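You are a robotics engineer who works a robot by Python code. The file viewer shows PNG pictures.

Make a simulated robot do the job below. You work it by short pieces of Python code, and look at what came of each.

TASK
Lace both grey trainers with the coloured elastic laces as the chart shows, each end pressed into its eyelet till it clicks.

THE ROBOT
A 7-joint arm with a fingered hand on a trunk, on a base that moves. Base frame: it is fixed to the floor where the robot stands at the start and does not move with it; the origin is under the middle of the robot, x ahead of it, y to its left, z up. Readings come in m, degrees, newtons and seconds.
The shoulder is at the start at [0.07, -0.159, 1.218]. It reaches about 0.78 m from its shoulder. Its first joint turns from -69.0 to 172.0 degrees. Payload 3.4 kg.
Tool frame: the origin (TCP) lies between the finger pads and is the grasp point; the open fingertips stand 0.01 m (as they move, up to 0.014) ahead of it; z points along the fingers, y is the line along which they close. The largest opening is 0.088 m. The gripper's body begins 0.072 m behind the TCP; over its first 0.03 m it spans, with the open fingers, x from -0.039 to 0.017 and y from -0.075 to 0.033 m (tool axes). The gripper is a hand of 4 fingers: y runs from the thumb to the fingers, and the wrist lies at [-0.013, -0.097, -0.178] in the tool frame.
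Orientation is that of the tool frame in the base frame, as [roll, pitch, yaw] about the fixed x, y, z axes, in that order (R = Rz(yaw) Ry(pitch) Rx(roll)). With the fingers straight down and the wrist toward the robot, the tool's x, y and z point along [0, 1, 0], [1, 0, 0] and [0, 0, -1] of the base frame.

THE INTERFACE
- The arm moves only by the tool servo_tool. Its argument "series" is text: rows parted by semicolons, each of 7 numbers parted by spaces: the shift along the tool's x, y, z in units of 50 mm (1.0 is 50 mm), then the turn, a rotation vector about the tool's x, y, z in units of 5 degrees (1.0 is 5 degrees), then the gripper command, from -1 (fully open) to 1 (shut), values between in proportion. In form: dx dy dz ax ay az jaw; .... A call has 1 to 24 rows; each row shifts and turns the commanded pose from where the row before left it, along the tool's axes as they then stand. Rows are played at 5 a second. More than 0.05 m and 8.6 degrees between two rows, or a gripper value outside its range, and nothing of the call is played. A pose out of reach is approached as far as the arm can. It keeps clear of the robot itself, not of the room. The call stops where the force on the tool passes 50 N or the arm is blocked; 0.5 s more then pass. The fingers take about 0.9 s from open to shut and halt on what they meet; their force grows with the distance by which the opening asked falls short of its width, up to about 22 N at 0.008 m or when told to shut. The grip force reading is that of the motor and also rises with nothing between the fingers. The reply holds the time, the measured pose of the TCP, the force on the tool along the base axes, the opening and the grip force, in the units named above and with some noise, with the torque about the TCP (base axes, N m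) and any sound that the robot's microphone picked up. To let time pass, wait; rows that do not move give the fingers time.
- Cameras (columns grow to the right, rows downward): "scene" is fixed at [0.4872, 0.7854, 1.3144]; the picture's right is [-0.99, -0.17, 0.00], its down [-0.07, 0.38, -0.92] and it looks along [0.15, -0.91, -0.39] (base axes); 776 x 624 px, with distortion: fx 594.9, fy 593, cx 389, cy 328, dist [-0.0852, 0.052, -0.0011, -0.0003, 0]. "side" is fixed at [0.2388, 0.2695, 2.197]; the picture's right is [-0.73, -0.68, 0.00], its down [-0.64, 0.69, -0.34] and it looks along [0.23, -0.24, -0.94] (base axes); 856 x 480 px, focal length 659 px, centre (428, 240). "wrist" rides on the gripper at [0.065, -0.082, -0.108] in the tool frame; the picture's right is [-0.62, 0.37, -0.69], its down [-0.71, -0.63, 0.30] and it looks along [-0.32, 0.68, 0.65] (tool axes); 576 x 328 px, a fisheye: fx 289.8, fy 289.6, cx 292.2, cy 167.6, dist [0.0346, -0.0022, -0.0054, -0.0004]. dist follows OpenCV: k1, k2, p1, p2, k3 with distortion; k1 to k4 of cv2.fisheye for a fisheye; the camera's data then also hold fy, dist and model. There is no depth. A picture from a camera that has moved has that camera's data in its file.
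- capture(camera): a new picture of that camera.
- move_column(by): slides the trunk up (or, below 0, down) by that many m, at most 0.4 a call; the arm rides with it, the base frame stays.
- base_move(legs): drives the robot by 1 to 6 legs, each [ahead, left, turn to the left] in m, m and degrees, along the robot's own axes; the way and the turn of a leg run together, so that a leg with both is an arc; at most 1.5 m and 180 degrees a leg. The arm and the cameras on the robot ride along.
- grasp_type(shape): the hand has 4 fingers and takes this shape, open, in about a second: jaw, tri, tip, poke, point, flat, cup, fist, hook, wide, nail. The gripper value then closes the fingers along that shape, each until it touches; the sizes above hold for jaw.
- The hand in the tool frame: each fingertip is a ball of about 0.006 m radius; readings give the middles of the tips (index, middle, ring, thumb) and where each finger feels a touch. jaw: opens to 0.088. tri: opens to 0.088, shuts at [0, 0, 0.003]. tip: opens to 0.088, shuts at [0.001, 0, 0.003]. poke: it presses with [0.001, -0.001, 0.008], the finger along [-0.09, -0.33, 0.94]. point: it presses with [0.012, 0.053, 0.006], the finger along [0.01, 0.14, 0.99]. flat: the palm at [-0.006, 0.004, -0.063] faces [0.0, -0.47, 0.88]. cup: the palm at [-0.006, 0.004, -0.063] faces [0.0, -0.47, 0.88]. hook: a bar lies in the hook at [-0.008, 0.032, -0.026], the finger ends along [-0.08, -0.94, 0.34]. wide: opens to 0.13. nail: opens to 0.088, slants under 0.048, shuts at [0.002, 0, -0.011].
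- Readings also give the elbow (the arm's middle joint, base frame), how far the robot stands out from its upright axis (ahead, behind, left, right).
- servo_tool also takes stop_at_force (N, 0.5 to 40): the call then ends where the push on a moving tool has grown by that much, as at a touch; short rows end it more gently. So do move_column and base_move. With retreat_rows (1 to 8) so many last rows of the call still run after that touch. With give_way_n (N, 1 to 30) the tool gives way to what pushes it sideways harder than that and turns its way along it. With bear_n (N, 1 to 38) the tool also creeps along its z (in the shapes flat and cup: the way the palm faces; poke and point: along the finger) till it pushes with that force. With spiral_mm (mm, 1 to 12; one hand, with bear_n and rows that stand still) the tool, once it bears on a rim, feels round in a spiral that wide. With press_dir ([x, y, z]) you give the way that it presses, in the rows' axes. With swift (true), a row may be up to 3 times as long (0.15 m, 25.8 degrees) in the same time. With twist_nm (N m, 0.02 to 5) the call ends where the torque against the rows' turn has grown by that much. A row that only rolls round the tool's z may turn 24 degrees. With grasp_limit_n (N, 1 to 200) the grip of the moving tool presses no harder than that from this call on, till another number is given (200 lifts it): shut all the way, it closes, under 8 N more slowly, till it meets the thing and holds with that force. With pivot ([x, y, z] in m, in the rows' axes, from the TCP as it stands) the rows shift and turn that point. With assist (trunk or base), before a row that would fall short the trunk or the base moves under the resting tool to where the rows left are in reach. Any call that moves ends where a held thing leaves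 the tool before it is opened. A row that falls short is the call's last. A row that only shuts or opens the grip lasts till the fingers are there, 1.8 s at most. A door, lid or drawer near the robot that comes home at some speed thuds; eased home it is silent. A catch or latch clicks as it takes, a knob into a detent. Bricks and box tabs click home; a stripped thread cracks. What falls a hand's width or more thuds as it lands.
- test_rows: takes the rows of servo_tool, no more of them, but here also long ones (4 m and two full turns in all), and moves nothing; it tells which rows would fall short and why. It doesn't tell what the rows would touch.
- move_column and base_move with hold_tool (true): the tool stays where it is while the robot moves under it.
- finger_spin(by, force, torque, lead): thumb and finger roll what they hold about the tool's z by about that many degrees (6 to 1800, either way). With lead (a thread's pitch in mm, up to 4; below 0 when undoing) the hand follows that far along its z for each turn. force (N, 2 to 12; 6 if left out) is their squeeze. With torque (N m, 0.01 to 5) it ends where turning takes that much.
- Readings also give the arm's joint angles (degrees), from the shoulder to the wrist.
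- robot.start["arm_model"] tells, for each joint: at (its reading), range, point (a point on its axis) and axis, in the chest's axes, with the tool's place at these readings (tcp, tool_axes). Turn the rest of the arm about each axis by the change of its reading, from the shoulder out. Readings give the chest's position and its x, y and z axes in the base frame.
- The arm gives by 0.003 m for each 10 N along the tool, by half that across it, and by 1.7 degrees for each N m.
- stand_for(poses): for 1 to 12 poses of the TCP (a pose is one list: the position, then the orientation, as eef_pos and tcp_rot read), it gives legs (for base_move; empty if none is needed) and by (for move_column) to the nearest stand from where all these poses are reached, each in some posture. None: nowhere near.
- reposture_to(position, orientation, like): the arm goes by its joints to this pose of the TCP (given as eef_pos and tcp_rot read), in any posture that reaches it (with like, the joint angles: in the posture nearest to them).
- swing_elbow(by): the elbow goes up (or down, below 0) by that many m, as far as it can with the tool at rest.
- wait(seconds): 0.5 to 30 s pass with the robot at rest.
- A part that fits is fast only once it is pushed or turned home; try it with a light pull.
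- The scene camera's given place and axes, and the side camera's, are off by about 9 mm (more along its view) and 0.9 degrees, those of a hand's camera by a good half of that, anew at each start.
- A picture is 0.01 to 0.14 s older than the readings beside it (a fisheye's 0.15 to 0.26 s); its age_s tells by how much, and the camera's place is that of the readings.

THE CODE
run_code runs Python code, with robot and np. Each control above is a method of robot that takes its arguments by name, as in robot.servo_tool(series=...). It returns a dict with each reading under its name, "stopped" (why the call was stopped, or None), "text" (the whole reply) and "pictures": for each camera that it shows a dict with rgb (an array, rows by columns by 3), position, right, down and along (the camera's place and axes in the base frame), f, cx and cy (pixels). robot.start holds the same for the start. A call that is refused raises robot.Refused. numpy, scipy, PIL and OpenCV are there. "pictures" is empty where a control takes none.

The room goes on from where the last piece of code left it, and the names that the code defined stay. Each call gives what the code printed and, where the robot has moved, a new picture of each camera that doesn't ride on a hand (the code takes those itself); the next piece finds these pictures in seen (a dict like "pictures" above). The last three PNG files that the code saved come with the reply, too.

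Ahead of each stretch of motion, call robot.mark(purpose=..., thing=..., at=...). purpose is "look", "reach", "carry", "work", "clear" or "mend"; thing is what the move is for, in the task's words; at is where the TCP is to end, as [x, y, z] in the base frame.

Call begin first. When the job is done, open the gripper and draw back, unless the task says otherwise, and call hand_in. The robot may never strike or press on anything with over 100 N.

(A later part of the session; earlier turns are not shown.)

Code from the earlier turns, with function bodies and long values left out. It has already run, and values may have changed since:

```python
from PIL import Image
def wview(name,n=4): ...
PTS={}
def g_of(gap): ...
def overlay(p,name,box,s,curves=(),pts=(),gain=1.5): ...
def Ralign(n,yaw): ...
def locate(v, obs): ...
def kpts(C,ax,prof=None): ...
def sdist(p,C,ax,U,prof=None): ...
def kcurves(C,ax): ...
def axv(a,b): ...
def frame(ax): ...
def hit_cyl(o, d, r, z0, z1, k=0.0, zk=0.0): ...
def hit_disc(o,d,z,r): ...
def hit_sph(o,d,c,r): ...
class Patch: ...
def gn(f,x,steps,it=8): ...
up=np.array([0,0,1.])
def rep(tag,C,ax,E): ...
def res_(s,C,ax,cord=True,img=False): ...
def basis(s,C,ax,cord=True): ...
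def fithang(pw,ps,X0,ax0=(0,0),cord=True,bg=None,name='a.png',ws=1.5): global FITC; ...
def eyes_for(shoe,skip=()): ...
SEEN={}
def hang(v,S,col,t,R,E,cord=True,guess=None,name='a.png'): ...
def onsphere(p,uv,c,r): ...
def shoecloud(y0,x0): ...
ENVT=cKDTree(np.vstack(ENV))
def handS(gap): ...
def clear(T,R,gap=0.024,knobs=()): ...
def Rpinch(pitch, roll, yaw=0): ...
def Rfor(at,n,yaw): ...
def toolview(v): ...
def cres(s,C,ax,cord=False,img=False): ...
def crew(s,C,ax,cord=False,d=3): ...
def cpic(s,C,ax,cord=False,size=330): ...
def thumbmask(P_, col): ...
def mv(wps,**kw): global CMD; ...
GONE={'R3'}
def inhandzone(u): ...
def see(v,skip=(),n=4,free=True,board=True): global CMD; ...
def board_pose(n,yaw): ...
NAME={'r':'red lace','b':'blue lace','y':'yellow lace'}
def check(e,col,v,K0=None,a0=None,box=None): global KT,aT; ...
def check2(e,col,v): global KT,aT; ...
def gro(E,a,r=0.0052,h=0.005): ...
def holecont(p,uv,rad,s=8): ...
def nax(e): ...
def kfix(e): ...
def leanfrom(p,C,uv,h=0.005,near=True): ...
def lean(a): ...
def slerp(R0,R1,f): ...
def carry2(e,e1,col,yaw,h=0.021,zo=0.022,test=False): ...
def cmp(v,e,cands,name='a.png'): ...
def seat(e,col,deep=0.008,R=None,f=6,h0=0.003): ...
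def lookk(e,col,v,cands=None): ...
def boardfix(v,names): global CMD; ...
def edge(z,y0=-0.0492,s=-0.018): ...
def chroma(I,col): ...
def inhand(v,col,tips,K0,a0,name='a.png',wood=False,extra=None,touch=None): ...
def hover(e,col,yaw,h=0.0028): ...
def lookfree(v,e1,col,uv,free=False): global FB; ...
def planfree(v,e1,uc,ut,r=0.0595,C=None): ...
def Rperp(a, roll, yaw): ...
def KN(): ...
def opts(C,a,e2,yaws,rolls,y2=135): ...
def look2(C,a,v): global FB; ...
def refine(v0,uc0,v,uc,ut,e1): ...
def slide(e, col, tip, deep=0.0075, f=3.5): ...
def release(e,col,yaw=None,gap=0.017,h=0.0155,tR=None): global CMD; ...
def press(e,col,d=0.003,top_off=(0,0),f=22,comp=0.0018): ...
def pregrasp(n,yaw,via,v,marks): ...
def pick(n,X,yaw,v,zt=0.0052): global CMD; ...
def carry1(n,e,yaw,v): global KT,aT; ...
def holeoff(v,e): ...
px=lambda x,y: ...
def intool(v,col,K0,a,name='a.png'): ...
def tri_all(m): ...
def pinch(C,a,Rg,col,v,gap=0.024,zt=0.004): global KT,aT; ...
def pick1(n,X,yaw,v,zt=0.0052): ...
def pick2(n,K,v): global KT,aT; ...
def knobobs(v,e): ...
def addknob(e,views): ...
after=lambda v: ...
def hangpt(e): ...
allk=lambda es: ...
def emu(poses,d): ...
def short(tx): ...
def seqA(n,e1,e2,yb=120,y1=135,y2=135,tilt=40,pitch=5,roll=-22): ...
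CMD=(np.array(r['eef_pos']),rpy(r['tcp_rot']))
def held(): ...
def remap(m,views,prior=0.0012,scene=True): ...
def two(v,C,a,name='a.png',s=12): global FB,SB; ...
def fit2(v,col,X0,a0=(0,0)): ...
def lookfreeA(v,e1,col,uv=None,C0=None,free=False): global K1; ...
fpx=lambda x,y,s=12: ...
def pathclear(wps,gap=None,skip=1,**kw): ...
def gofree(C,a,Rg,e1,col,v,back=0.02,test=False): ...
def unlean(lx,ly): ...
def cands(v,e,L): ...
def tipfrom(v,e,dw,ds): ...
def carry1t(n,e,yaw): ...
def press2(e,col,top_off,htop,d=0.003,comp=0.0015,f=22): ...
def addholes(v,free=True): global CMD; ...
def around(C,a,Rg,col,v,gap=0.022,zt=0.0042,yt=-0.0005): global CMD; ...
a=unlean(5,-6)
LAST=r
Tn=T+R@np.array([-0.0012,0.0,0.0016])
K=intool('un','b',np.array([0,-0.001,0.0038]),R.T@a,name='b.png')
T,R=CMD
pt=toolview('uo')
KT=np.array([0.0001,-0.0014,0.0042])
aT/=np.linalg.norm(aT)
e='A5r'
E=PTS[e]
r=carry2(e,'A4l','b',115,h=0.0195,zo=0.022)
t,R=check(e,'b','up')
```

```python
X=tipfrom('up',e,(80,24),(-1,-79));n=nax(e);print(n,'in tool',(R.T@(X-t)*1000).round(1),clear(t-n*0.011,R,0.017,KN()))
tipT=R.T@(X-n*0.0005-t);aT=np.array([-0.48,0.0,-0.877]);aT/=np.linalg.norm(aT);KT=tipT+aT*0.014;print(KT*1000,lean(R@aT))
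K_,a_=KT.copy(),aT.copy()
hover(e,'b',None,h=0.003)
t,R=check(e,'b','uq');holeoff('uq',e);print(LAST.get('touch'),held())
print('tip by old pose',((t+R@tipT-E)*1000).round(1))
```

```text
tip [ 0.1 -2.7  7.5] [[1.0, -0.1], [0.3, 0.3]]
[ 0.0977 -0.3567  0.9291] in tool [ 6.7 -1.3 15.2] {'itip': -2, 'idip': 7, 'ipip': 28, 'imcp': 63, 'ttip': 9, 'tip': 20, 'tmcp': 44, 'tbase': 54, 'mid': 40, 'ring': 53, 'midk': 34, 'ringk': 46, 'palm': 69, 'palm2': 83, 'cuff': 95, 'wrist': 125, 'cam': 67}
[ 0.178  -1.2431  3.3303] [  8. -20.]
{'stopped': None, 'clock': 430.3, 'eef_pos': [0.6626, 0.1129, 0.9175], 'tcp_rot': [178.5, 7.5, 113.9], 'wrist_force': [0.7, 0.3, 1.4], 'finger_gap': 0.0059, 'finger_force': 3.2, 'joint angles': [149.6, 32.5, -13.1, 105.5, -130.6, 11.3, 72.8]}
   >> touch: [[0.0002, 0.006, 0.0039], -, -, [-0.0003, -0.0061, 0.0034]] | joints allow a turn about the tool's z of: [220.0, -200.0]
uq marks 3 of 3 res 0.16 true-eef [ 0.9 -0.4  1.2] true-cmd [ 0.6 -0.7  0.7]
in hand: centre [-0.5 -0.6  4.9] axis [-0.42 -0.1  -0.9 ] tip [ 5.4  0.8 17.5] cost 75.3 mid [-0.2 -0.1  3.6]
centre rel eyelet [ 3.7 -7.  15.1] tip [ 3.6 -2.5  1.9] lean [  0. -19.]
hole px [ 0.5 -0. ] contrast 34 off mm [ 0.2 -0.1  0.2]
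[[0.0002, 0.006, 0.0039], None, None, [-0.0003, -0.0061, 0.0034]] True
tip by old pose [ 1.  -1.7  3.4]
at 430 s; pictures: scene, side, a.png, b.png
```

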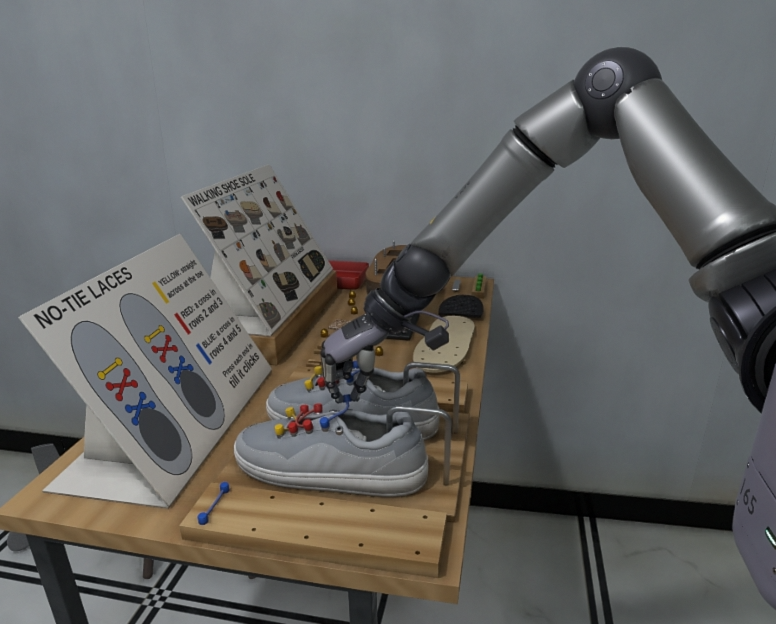

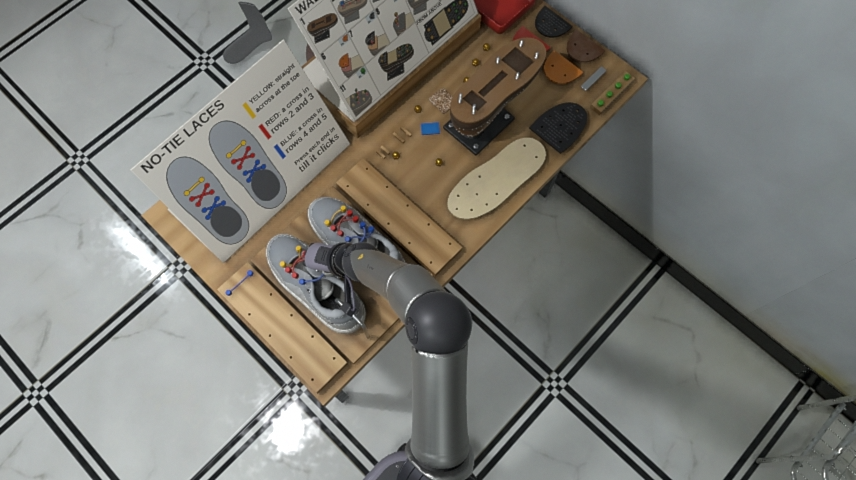

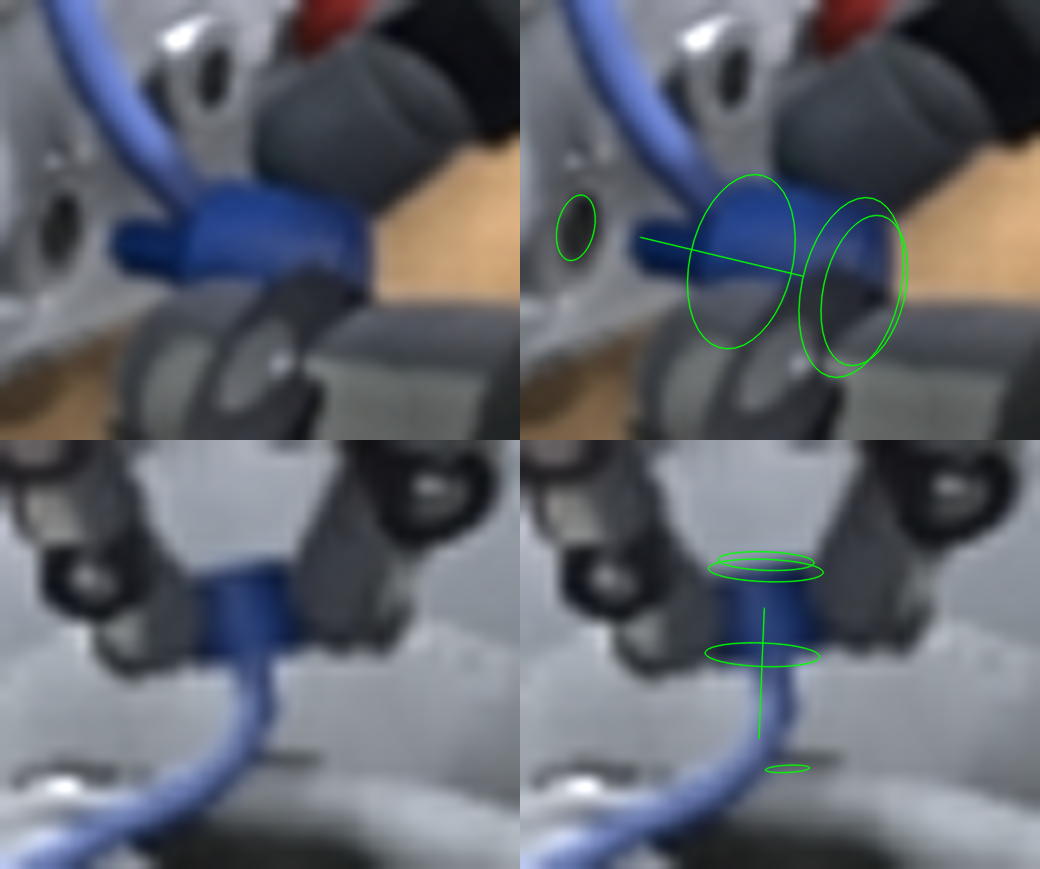

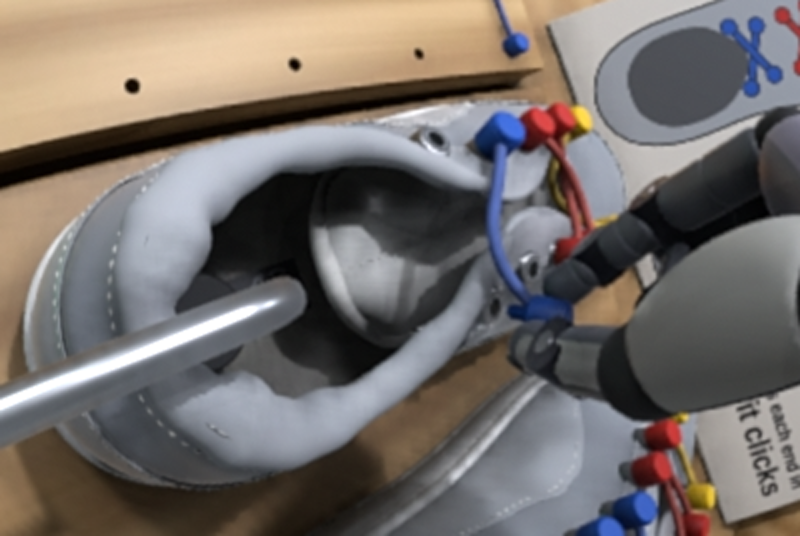

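```python
X=tipfrom('uq',e,(52,16),(-9,-39));KT,aT=K_,a_
tip=(X-E)*1000-n*0.4
r=slide(e,'b',tip,deep=0.0068,f=3)
t,R=check2(e,'b','ur');print(LAST.get('touch'),held(),'tip by old pose',((t+R@tipT-E)*1000).round(1))
```

```text
tip [ 1.3 -2.1  3.2] [[0.3, -0.0], [0.1, 0.1]]
{'stopped': "stopped in row 5: the force on the tool changed by as much as was asked; the commanded pose now lies on the row's line, as far along as the tool got", 'clock': 431.9, 'eef_pos': [0.6614, 0.1156, 0.9133], 'tcp_rot': [178.5, 7.6, 113.9], 'wrist_force': [0.3, -0.4, 0.3], 'finger_gap': 0.0061, 'finger_force': 4.2, 'joint angles': [149.3, 33.6, -12.2, 106.1, -130.3, 9.9, 71.6]}
   >> touch: [[-0.0007, 0.0064, 0.0038], -, -, [-0.0012, -0.0063, 0.0027]] | joints allow a turn about the tool's z of: [230.0, -200.0] | stopped in row 5: the force on the tool changed by as much as was asked; the commanded pose now lies on the row's line, as far along as the tool got
tip by reading [ 0.   0.7 -1.4] [[0.0009, 0.0094, 0.0026], [-0.0071, -0.0032, -0.0461], [-0.021, -0.0059, -0.0517], [-0.0002, -0.0099, 0.0031]]
ur marks 3 of 3 res 0.2 true-eef [ 0.3  0.1 -0.7] true-cmd [ 0.3  0.1 -0.7]
in hand: centre [-1.5  0.4  5.5] axis [-0.35 -0.13 -0.93] tip [ 3.5  2.2 18.5] cost 107.0 mid [-1.7  0.1  3.3]
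centre rel eyelet [ 3.2 -4.4  8.5] along 9.8 tip [ 3.9 -0.5 -4.9] lean [ -3. -16.]
[[-0.0007, 0.0064, 0.0038], None, None, [-0.0012, -0.0063, 0.0027]] True tip by old pose [-0.8  1.5 -2.6]
at 432 s; pictures: scene, side, a.png, b.png
```

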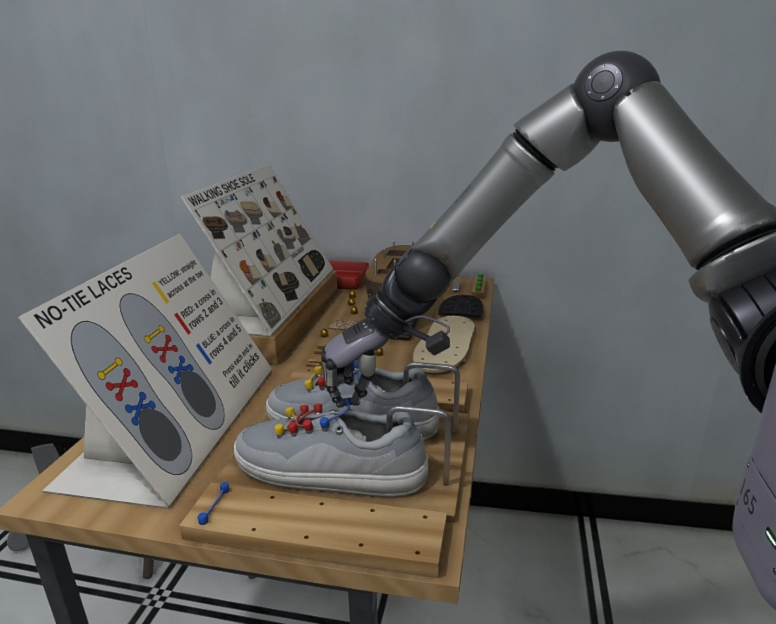

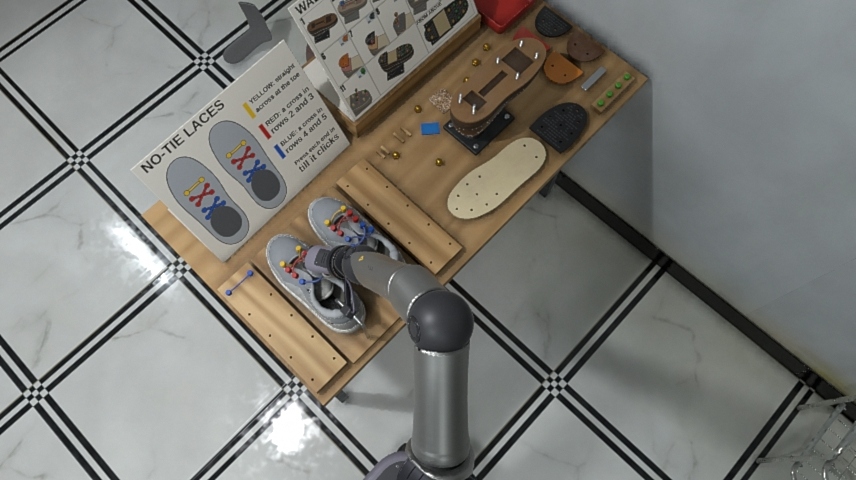

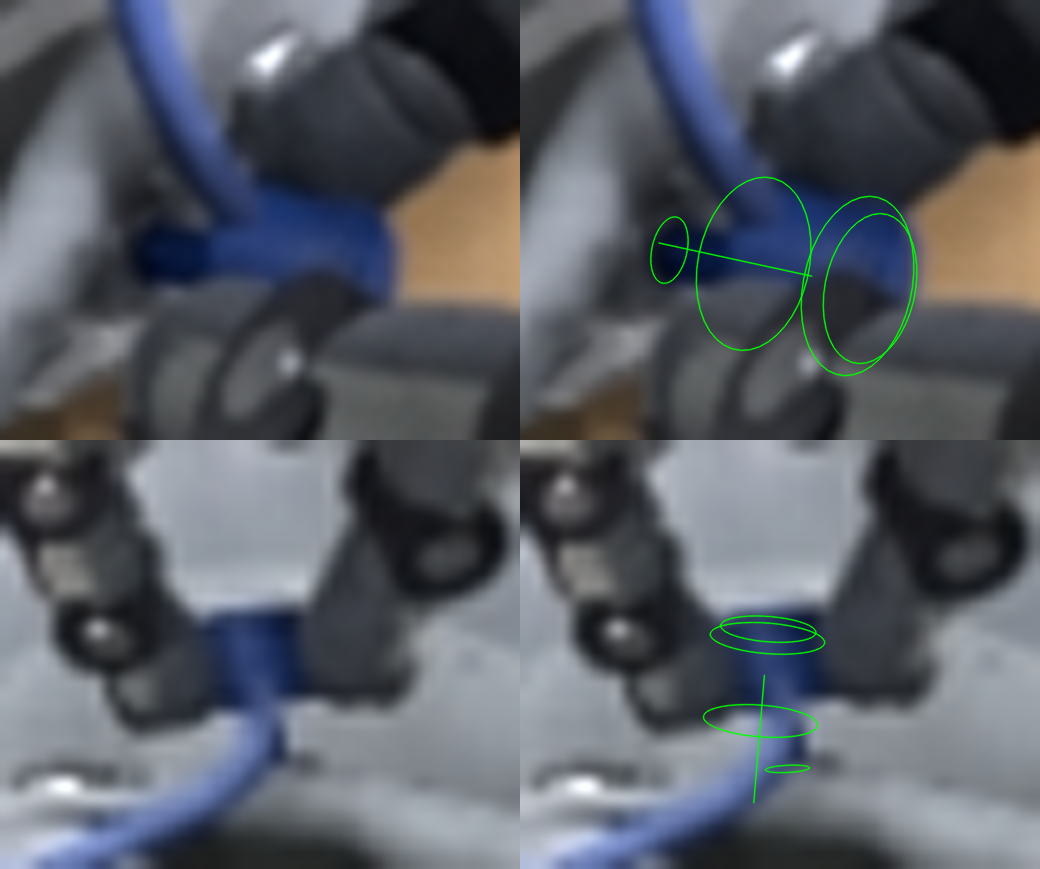

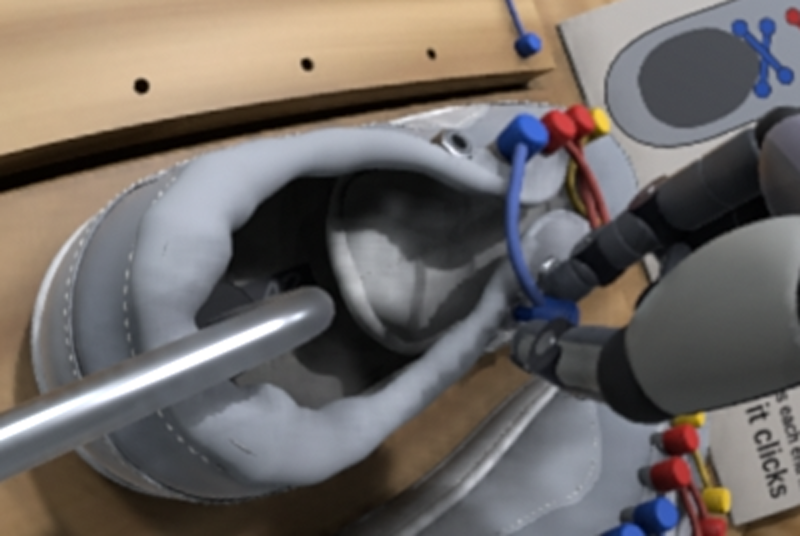

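```python
release(e,'b',118,tR=(t,R),h=0.0165)
lookk(e,'b','us')
```

```text
{'stopped': None, 'clock': 433.4, 'eef_pos': [0.6615, 0.1155, 0.9135], 'tcp_rot': [178.5, 7.6, 113.9], 'wrist_force': [-0.7, -0.4, -0.1], 'finger_gap': 0.0147, 'finger_force': 0.0, 'joint angles': [149.3, 33.6, -12.2, 106.1, -130.3, 9.9, 71.6]}
   >> joints allow a turn about the tool's z of: [230.0, -200.0]
{'stopped': None, 'clock': 435.6, 'eef_pos': [0.6631, 0.1078, 0.9288], 'tcp_rot': [174.8, -21.1, 119.1], 'wrist_force': [0.2, -1.0, -0.3], 'finger_gap': 0.0092, 'finger_force': 0.0, 'joint angles': [136.1, 34.4, -17.5, 81.5, -133.7, 54.0, 91.1]}
   >> joints allow a turn about the tool's z of: [80.0, -60.0]
{'stopped': None, 'clock': 436.6, 'eef_pos': [0.6631, 0.1077, 0.9288], 'tcp_rot': [174.7, -21.1, 119.2], 'wrist_force': [-0.2, 0.5, 0.5], 'finger_gap': 0.0, 'finger_force': 5.9, 'joint angles': [136.2, 34.4, -17.5, 81.6, -133.6, 53.9, 91.1]}
   >> mean force: [0.01, 0.0, 0.01] | joints allow a turn about the tool's z of: [80.0, -60.0]
[[0.0025, 0.0035, 0.0036], [-0.0064, -0.0025, -0.042], [-0.0207, -0.0058, -0.0493], [-0.0002, -0.0054, 0.0024]]
us marks 2 of 2 res 0.09 true-eef [ 0.1 -0.4 -1.2] true-cmd [-0.5 -0.1  0.5]
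at 437 s; pictures: scene, side, b.png, a.png
```

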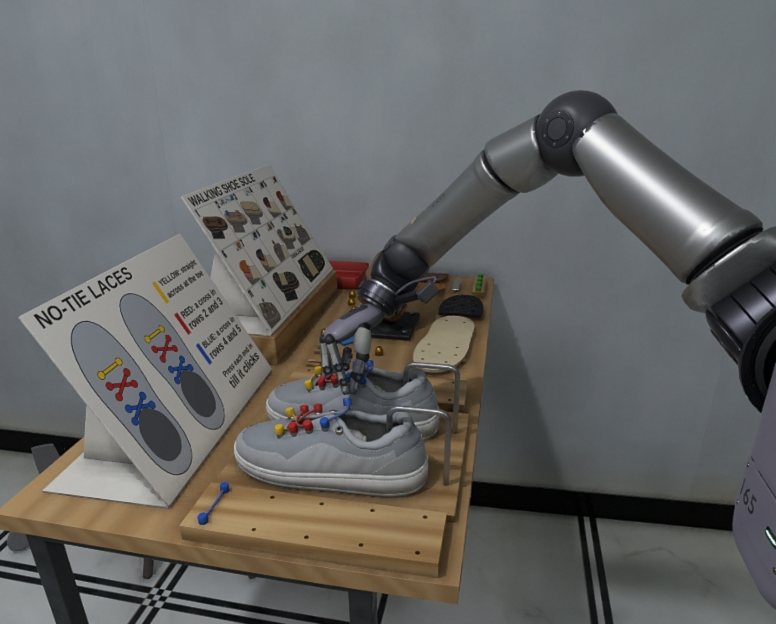

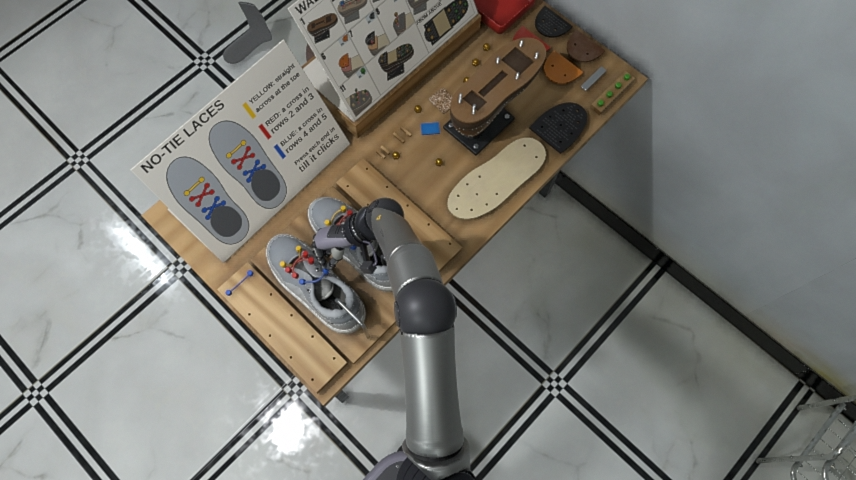

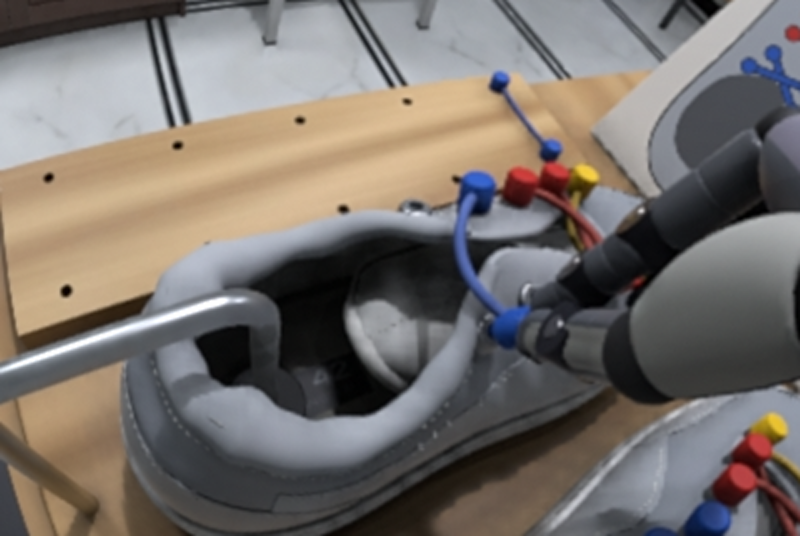

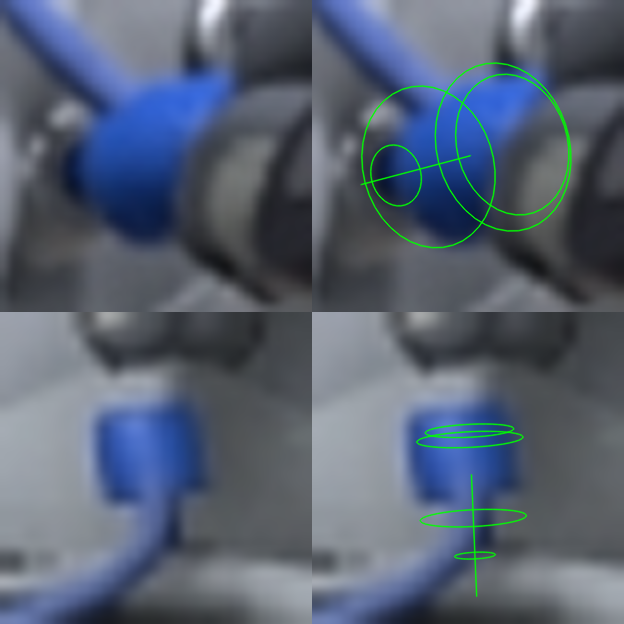

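```python
lookk(e,'b','us',cands=[(1.3,-0.7,11.2),(1.6,-1.5,11.5),(1.5,0,11.5)])
```

```text
at 437 s; pictures: a.png
```

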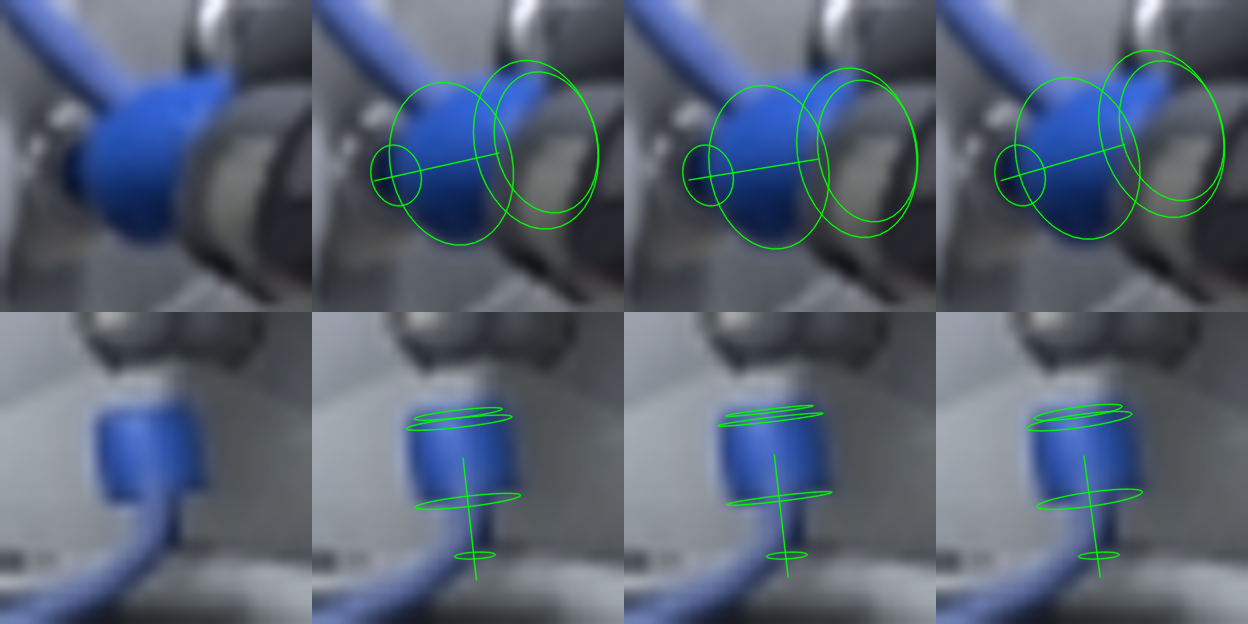

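```python
r=press2(e,'b',(1.5,-1.3),16.5);print('snap' in r['text'])
```

```text
{'stopped': None, 'clock': 438.8, 'eef_pos': [0.6619, 0.1123, 0.9163], 'tcp_rot': [174.2, -21.0, 119.4], 'wrist_force': [1.7, -4.1, 15.5], 'finger_gap': 0.0, 'finger_force': 5.2, 'joint angles': [134.7, 34.9, -16.5, 82.3, -132.3, 52.4, 89.0]}
   >> touch: [-, -, -, [0.0001, -0.0022, 0.0063]] | joints allow a turn about the tool's z of: [80.0, -70.0] | heard: snap
TCP above eyelet 18.6 [[0.0039, 0.0026, 0.0042], [-0.0067, -0.0033, -0.0472], [-0.0221, -0.0037, -0.0534], [-0.0004, -0.0034, 0.0017]]
True
at 439 s; pictures: scene, side
```

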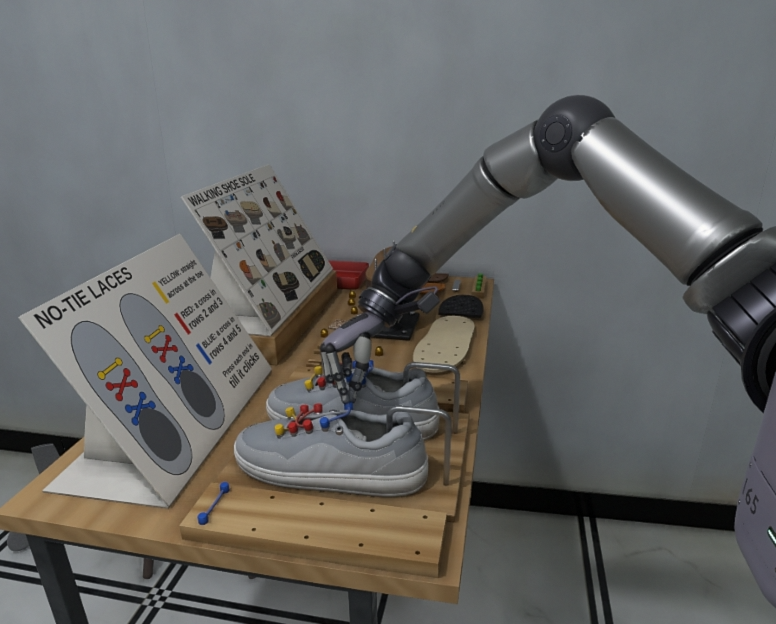

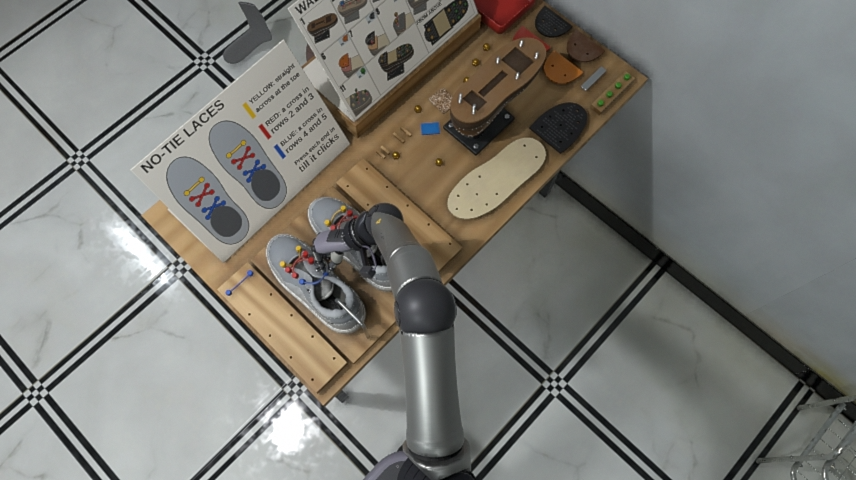

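```python
T,R=CMD;e='A5r';Tb,Rb=board_pose('L00',120)
via=[(T+nax(e)*0.023,R,1.0),(np.r_[0.6*T[0]+0.4*Tb[0],0.5*T[1]+0.5*Tb[1],0.945],slerp(R,Rb,0.7),g_of(0.015))]
wps=via+[(Tb+[0,0,0.045],Rb,g_of(0.024)),(Tb+[0,0,0.02],Rb,g_of(0.024))]
pc=pathclear(wps,skip=7);print(pc,clear(Tb,Rb,0.024),ENVT.data[:,0].max())
H=np.array(list(handS(0.024).values()));print('hand max x',(Tb+H[:,:3]@Rb.T)[:,0].max()+0.02)
if not pc: X=pregrasp('L00',120,via,'va',['L00','L01'])
```

```text
{} {'itip': 1, 'idip': 13, 'ipip': 35, 'imcp': 74, 'ttip': 1, 'tip': 14, 'tmcp': 42, 'tbase': 66, 'mid': 44, 'ring': 51, 'midk': 36, 'ringk': 42, 'palm': 77, 'palm2': 80, 'cuff': 75, 'wrist': 85, 'cam': 104} 1.036
hand max x 0.8601949642152485
{'stopped': None, 'clock': 442.3, 'eef_pos': [0.8059, 0.2823, 0.8528], 'tcp_rot': [-180.0, -0.2, 120.1], 'wrist_force': [-0.2, -0.7, -0.2], 'finger_gap': 0.0228, 'finger_force': 0.0, 'joint angles': [112.6, 2.8, -4.7, 63.0, -124.9, 28.2, 101.5]}
   >> joints allow a turn about the tool's z of: [40.0, -30.0]
va marks 0 of 0 res None true-eef [ 0.4 -1.  -0.7] true-cmd [-0.3  0.1  0.5]
L00 [-2.3  1.7] 0.93
L01 [-2.  2.] 1.0
res [[0.1, 0.0], [-0.0, -0.0]] true-eef [ 2.1 -0.6 -0.3]
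knob seen vs map [-0.  0.  0.] 10.85
at 442 s; pictures: scene, side, a.png, b.png
```

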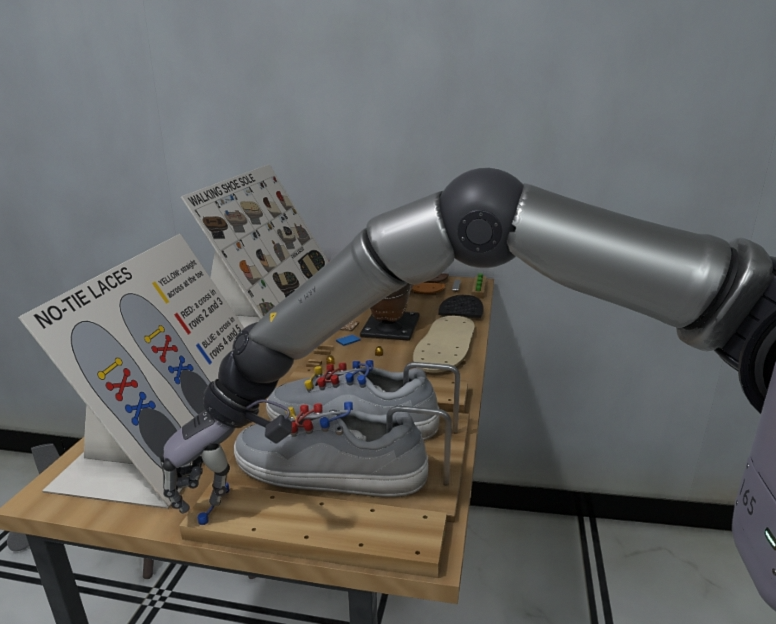

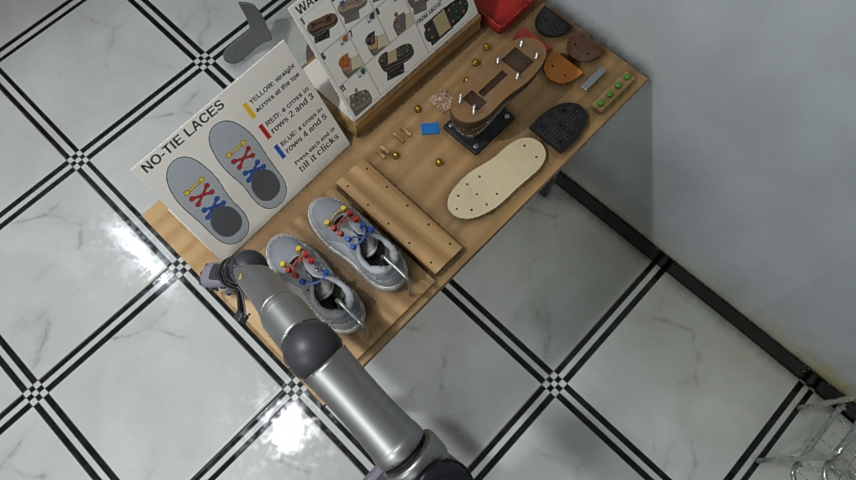

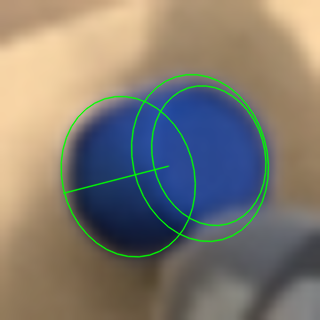

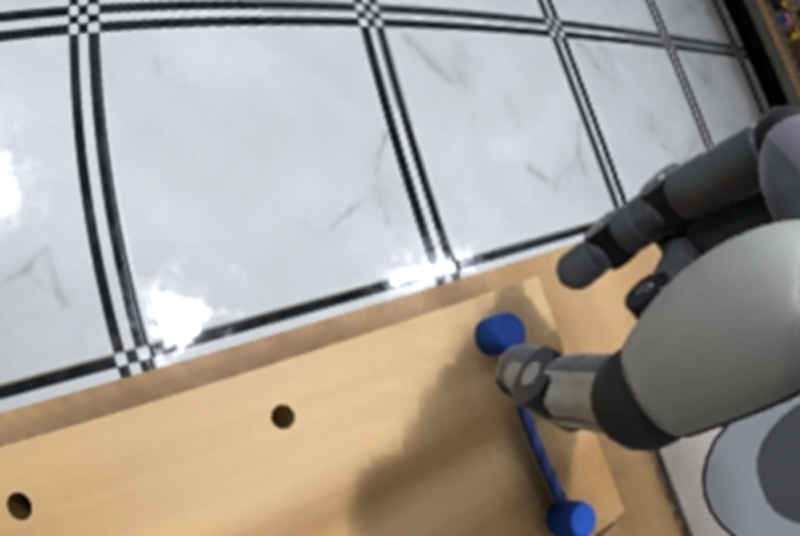

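```python
K=pick1('L00',X,120,'vb',zt=0.0058);print(LAST.get('touch'))
```

```text
{'stopped': None, 'clock': 443.7, 'eef_pos': [0.8058, 0.2813, 0.8339], 'tcp_rot': [179.9, -0.1, 120.1], 'wrist_force': [-0.3, 0.1, 0.0], 'finger_gap': 0.0228, 'finger_force': 0.1, 'joint angles': [109.9, 3.5, -3.8, 61.7, -123.8, 26.9, 99.4]}
   >> joints allow a turn about the tool's z of: [40.0, -30.0]
[[0.0002, 0.0166, 0.0029], [-0.0071, -0.003, -0.0403], [-0.0214, -0.0059, -0.0475], [-0.0007, -0.0172, 0.0021]]
knob in tool [ 1.  -2.4  5.4]
None
at 444 s; pictures: scene, side, c.png
```

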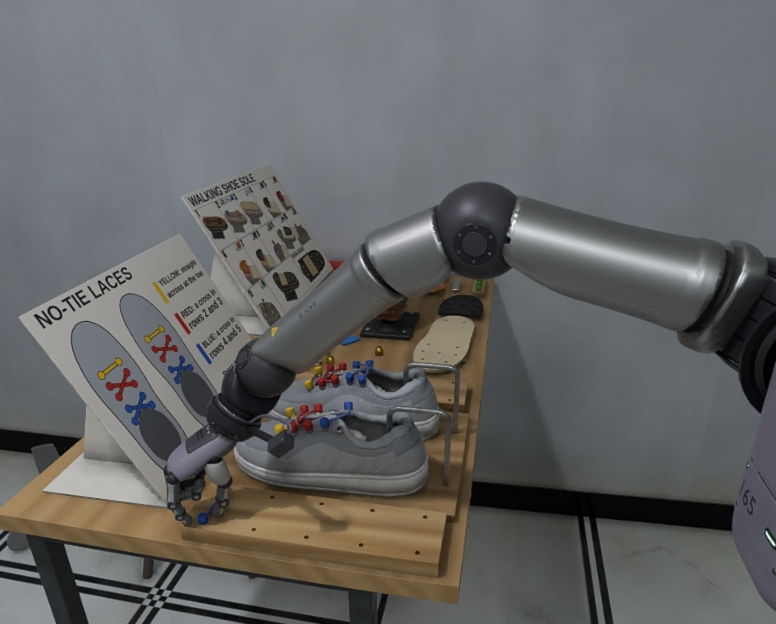

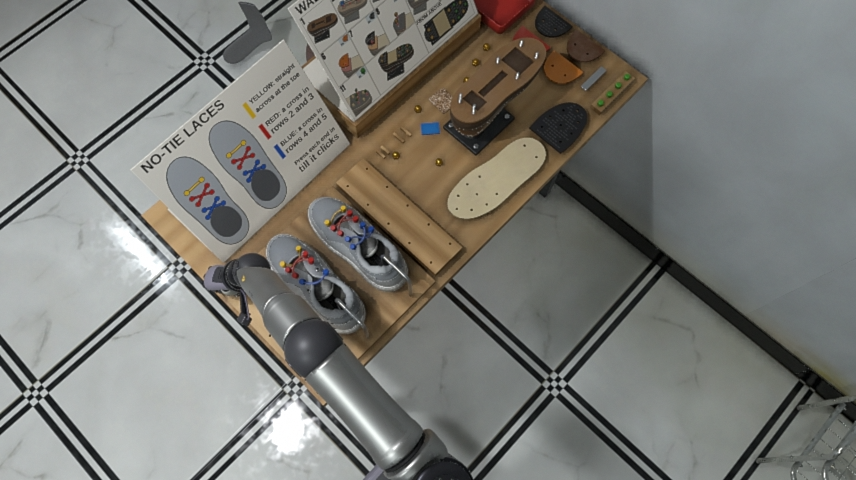

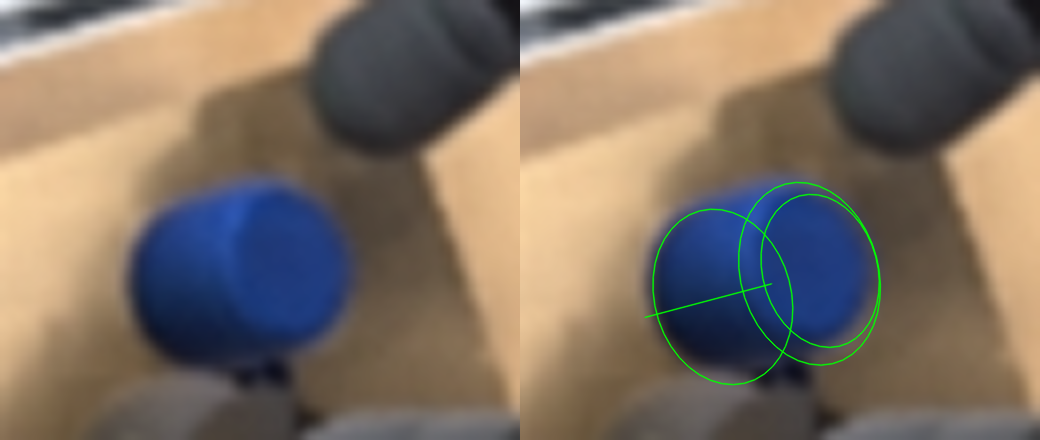

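```python
T,R=CMD
r=mv([(T+R@[0.0003,-0.0004,0.001],R,1.0)],nmin=1,grasp_limit_n=6);print(r['fingertips'],held());GONE.add('L0');wview('vc',4)
KT,aT=inhand('vc','b',r['fingertips'],np.array([0.0003,-0.001,0.0054]),-up,name=None)
pt=toolview('vc');Image.fromarray(np.hstack([overlay(pt,None,(240,185,305,240),8,cs,gain=1.5) for cs in ([],kcurves(np.array([0.0003,-0.001,0.0054]),-up),kcurves(KT,aT))])).save('c.png')
E=PTS['A5l'];n=nax('A5l')
for yw in (80,90,100,110,122):
    Ri=Ralign(n,yw);print(yw,[{k:x for k,x in clear(E+n*0.0107-Ri@[0.0004,-0.0012,0.005],Ri,g,KN()).items() if x<9} for g in (0.009,0.016)],carry1t('L00','A5l',yw)[0])
```

```text
{'stopped': None, 'clock': 444.5, 'eef_pos': [0.8051, 0.2827, 0.8335], 'tcp_rot': [179.9, -0.1, 120.1], 'wrist_force': [1.4, 0.5, 0.7], 'finger_gap': 0.0059, 'finger_force': 3.4, 'joint angles': [109.8, 3.5, -3.7, 61.7, -123.7, 26.9, 99.3]}
   >> touch: [[0.001, 0.0061, 0.0041], -, -, [-0.0002, -0.0071, 0.0026]] | joints allow a turn about the tool's z of: [40.0, -30.0]
[[0.001, 0.0105, 0.0037], [-0.0071, -0.003, -0.0403], [-0.0214, -0.0059, -0.0475], [0.0, -0.0122, 0.0033]] True
in hand: centre [-1.2 -0.3  6. ] axis [ 0.09 -0.07 -0.99] tip [-2.5  0.7 19.9] cost 51.5 mid [ 0.3 -0.5  3.4]
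80 [{'itip': -1, 'idip': 7}, {'itip': -3, 'idip': 7}] {}
90 [{'itip': 0, 'idip': 8}, {'itip': -2, 'idip': 8}] {}
100 [{'itip': 1, 'ttip': 8}, {'itip': -1}] {}
110 [{'itip': 2, 'ttip': 8}, {'itip': 1}] {}
122 [{'itip': 4, 'ttip': 7}, {'itip': 4, 'ttip': 8}] {}
at 444 s; pictures: scene, side, c.png
```

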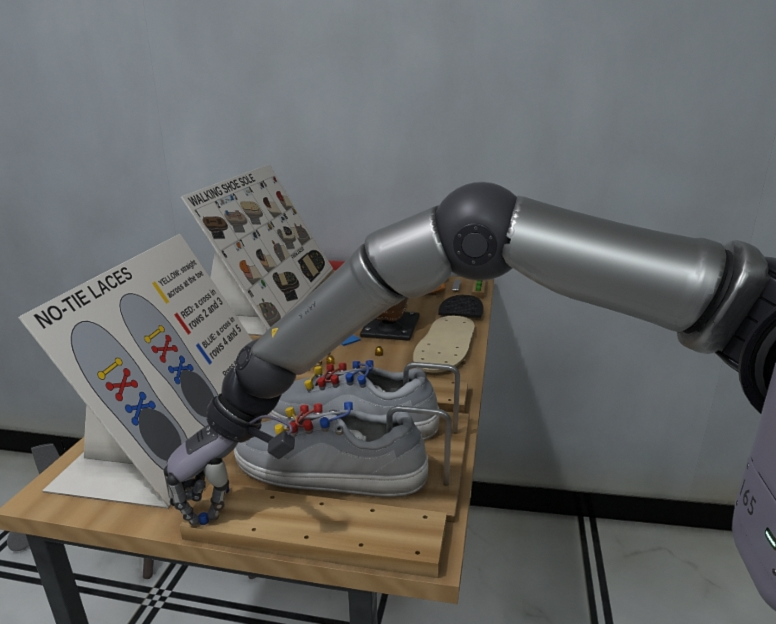

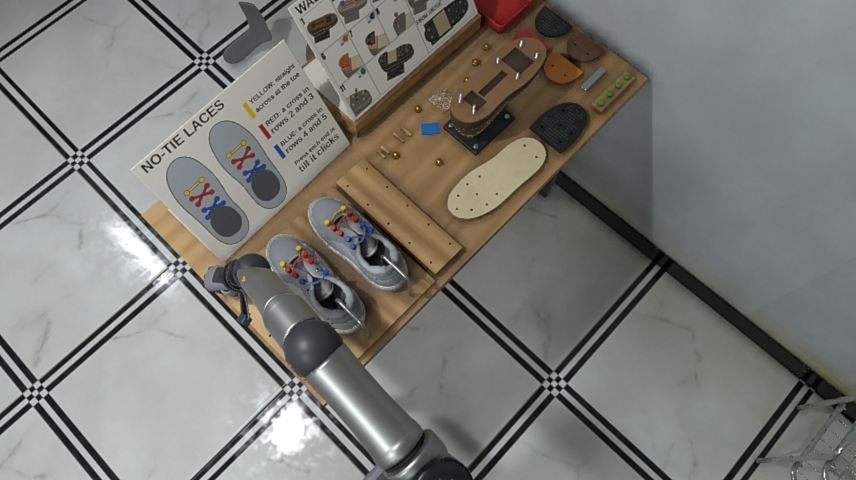

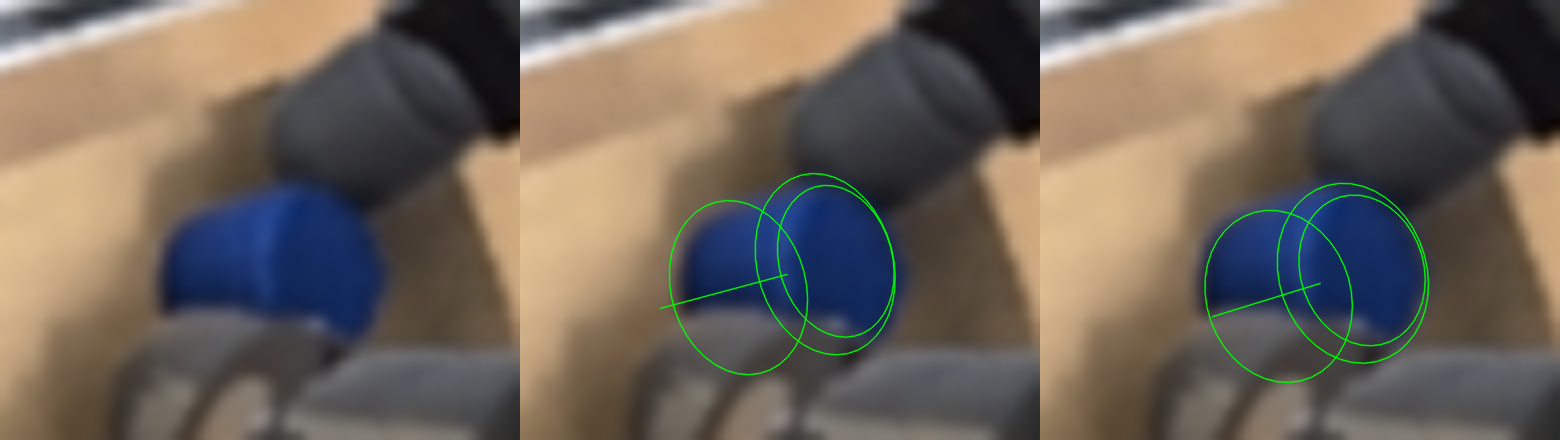

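```python
e='A5l';E=PTS[e];n=nax(e)
r=carry1('L00',e,122,'vd')
KT=np.array([-0.0008,-0.0006,0.0056])
t,R=check(e,'b','vd');holeoff('vd',e);print(LAST.get('touch'),held(),SEEN['vd'].keys())
```

```text
{'stopped': None, 'clock': 449.2, 'eef_pos': [0.6637, 0.1764, 0.9238], 'tcp_rot': [-163.8, 14.2, 123.9], 'wrist_force': [-0.1, 0.2, 0.7], 'finger_gap': 0.0062, 'finger_force': 2.8, 'joint angles': [142.9, 0.0, -15.3, 104.7, -134.5, 19.7, 92.3]}
   >> touch: [[0.0012, 0.0043, 0.0036], -, -, [0.0002, -0.0077, 0.0032]] | joints allow a turn about the tool's z of: [40.0, -170.0]
[[0.0008, 0.0074, 0.0047], [-0.0067, -0.0027, -0.0457], [-0.0217, -0.005, -0.0519], [0.0, -0.0122, 0.0033]]
vd marks 0 of 0 res None true-eef [-0.1 -1.  -0.7] true-cmd [-0.3 -1.1  0.3]
in hand: centre [-0.  -2.2  4.3] axis [-0.04 -0.04 -1.  ] tip [ 0.5 -1.7 18.2] cost 76.5 mid [ 0.9 -1.7  3.4]
centre rel eyelet [ 0.5  6.  20. ] tip [-0.7  1.7  6.7] lean [ 5. 18.]
hole px [2.9 3.2] contrast 0 off mm [ 0.8 -1.9  1.4]
[[0.0012, 0.0043, 0.0036], None, None, [0.0002, -0.0077, 0.0032]] True dict_keys([])
at 449 s; pictures: scene, side, a.png, b.png
```

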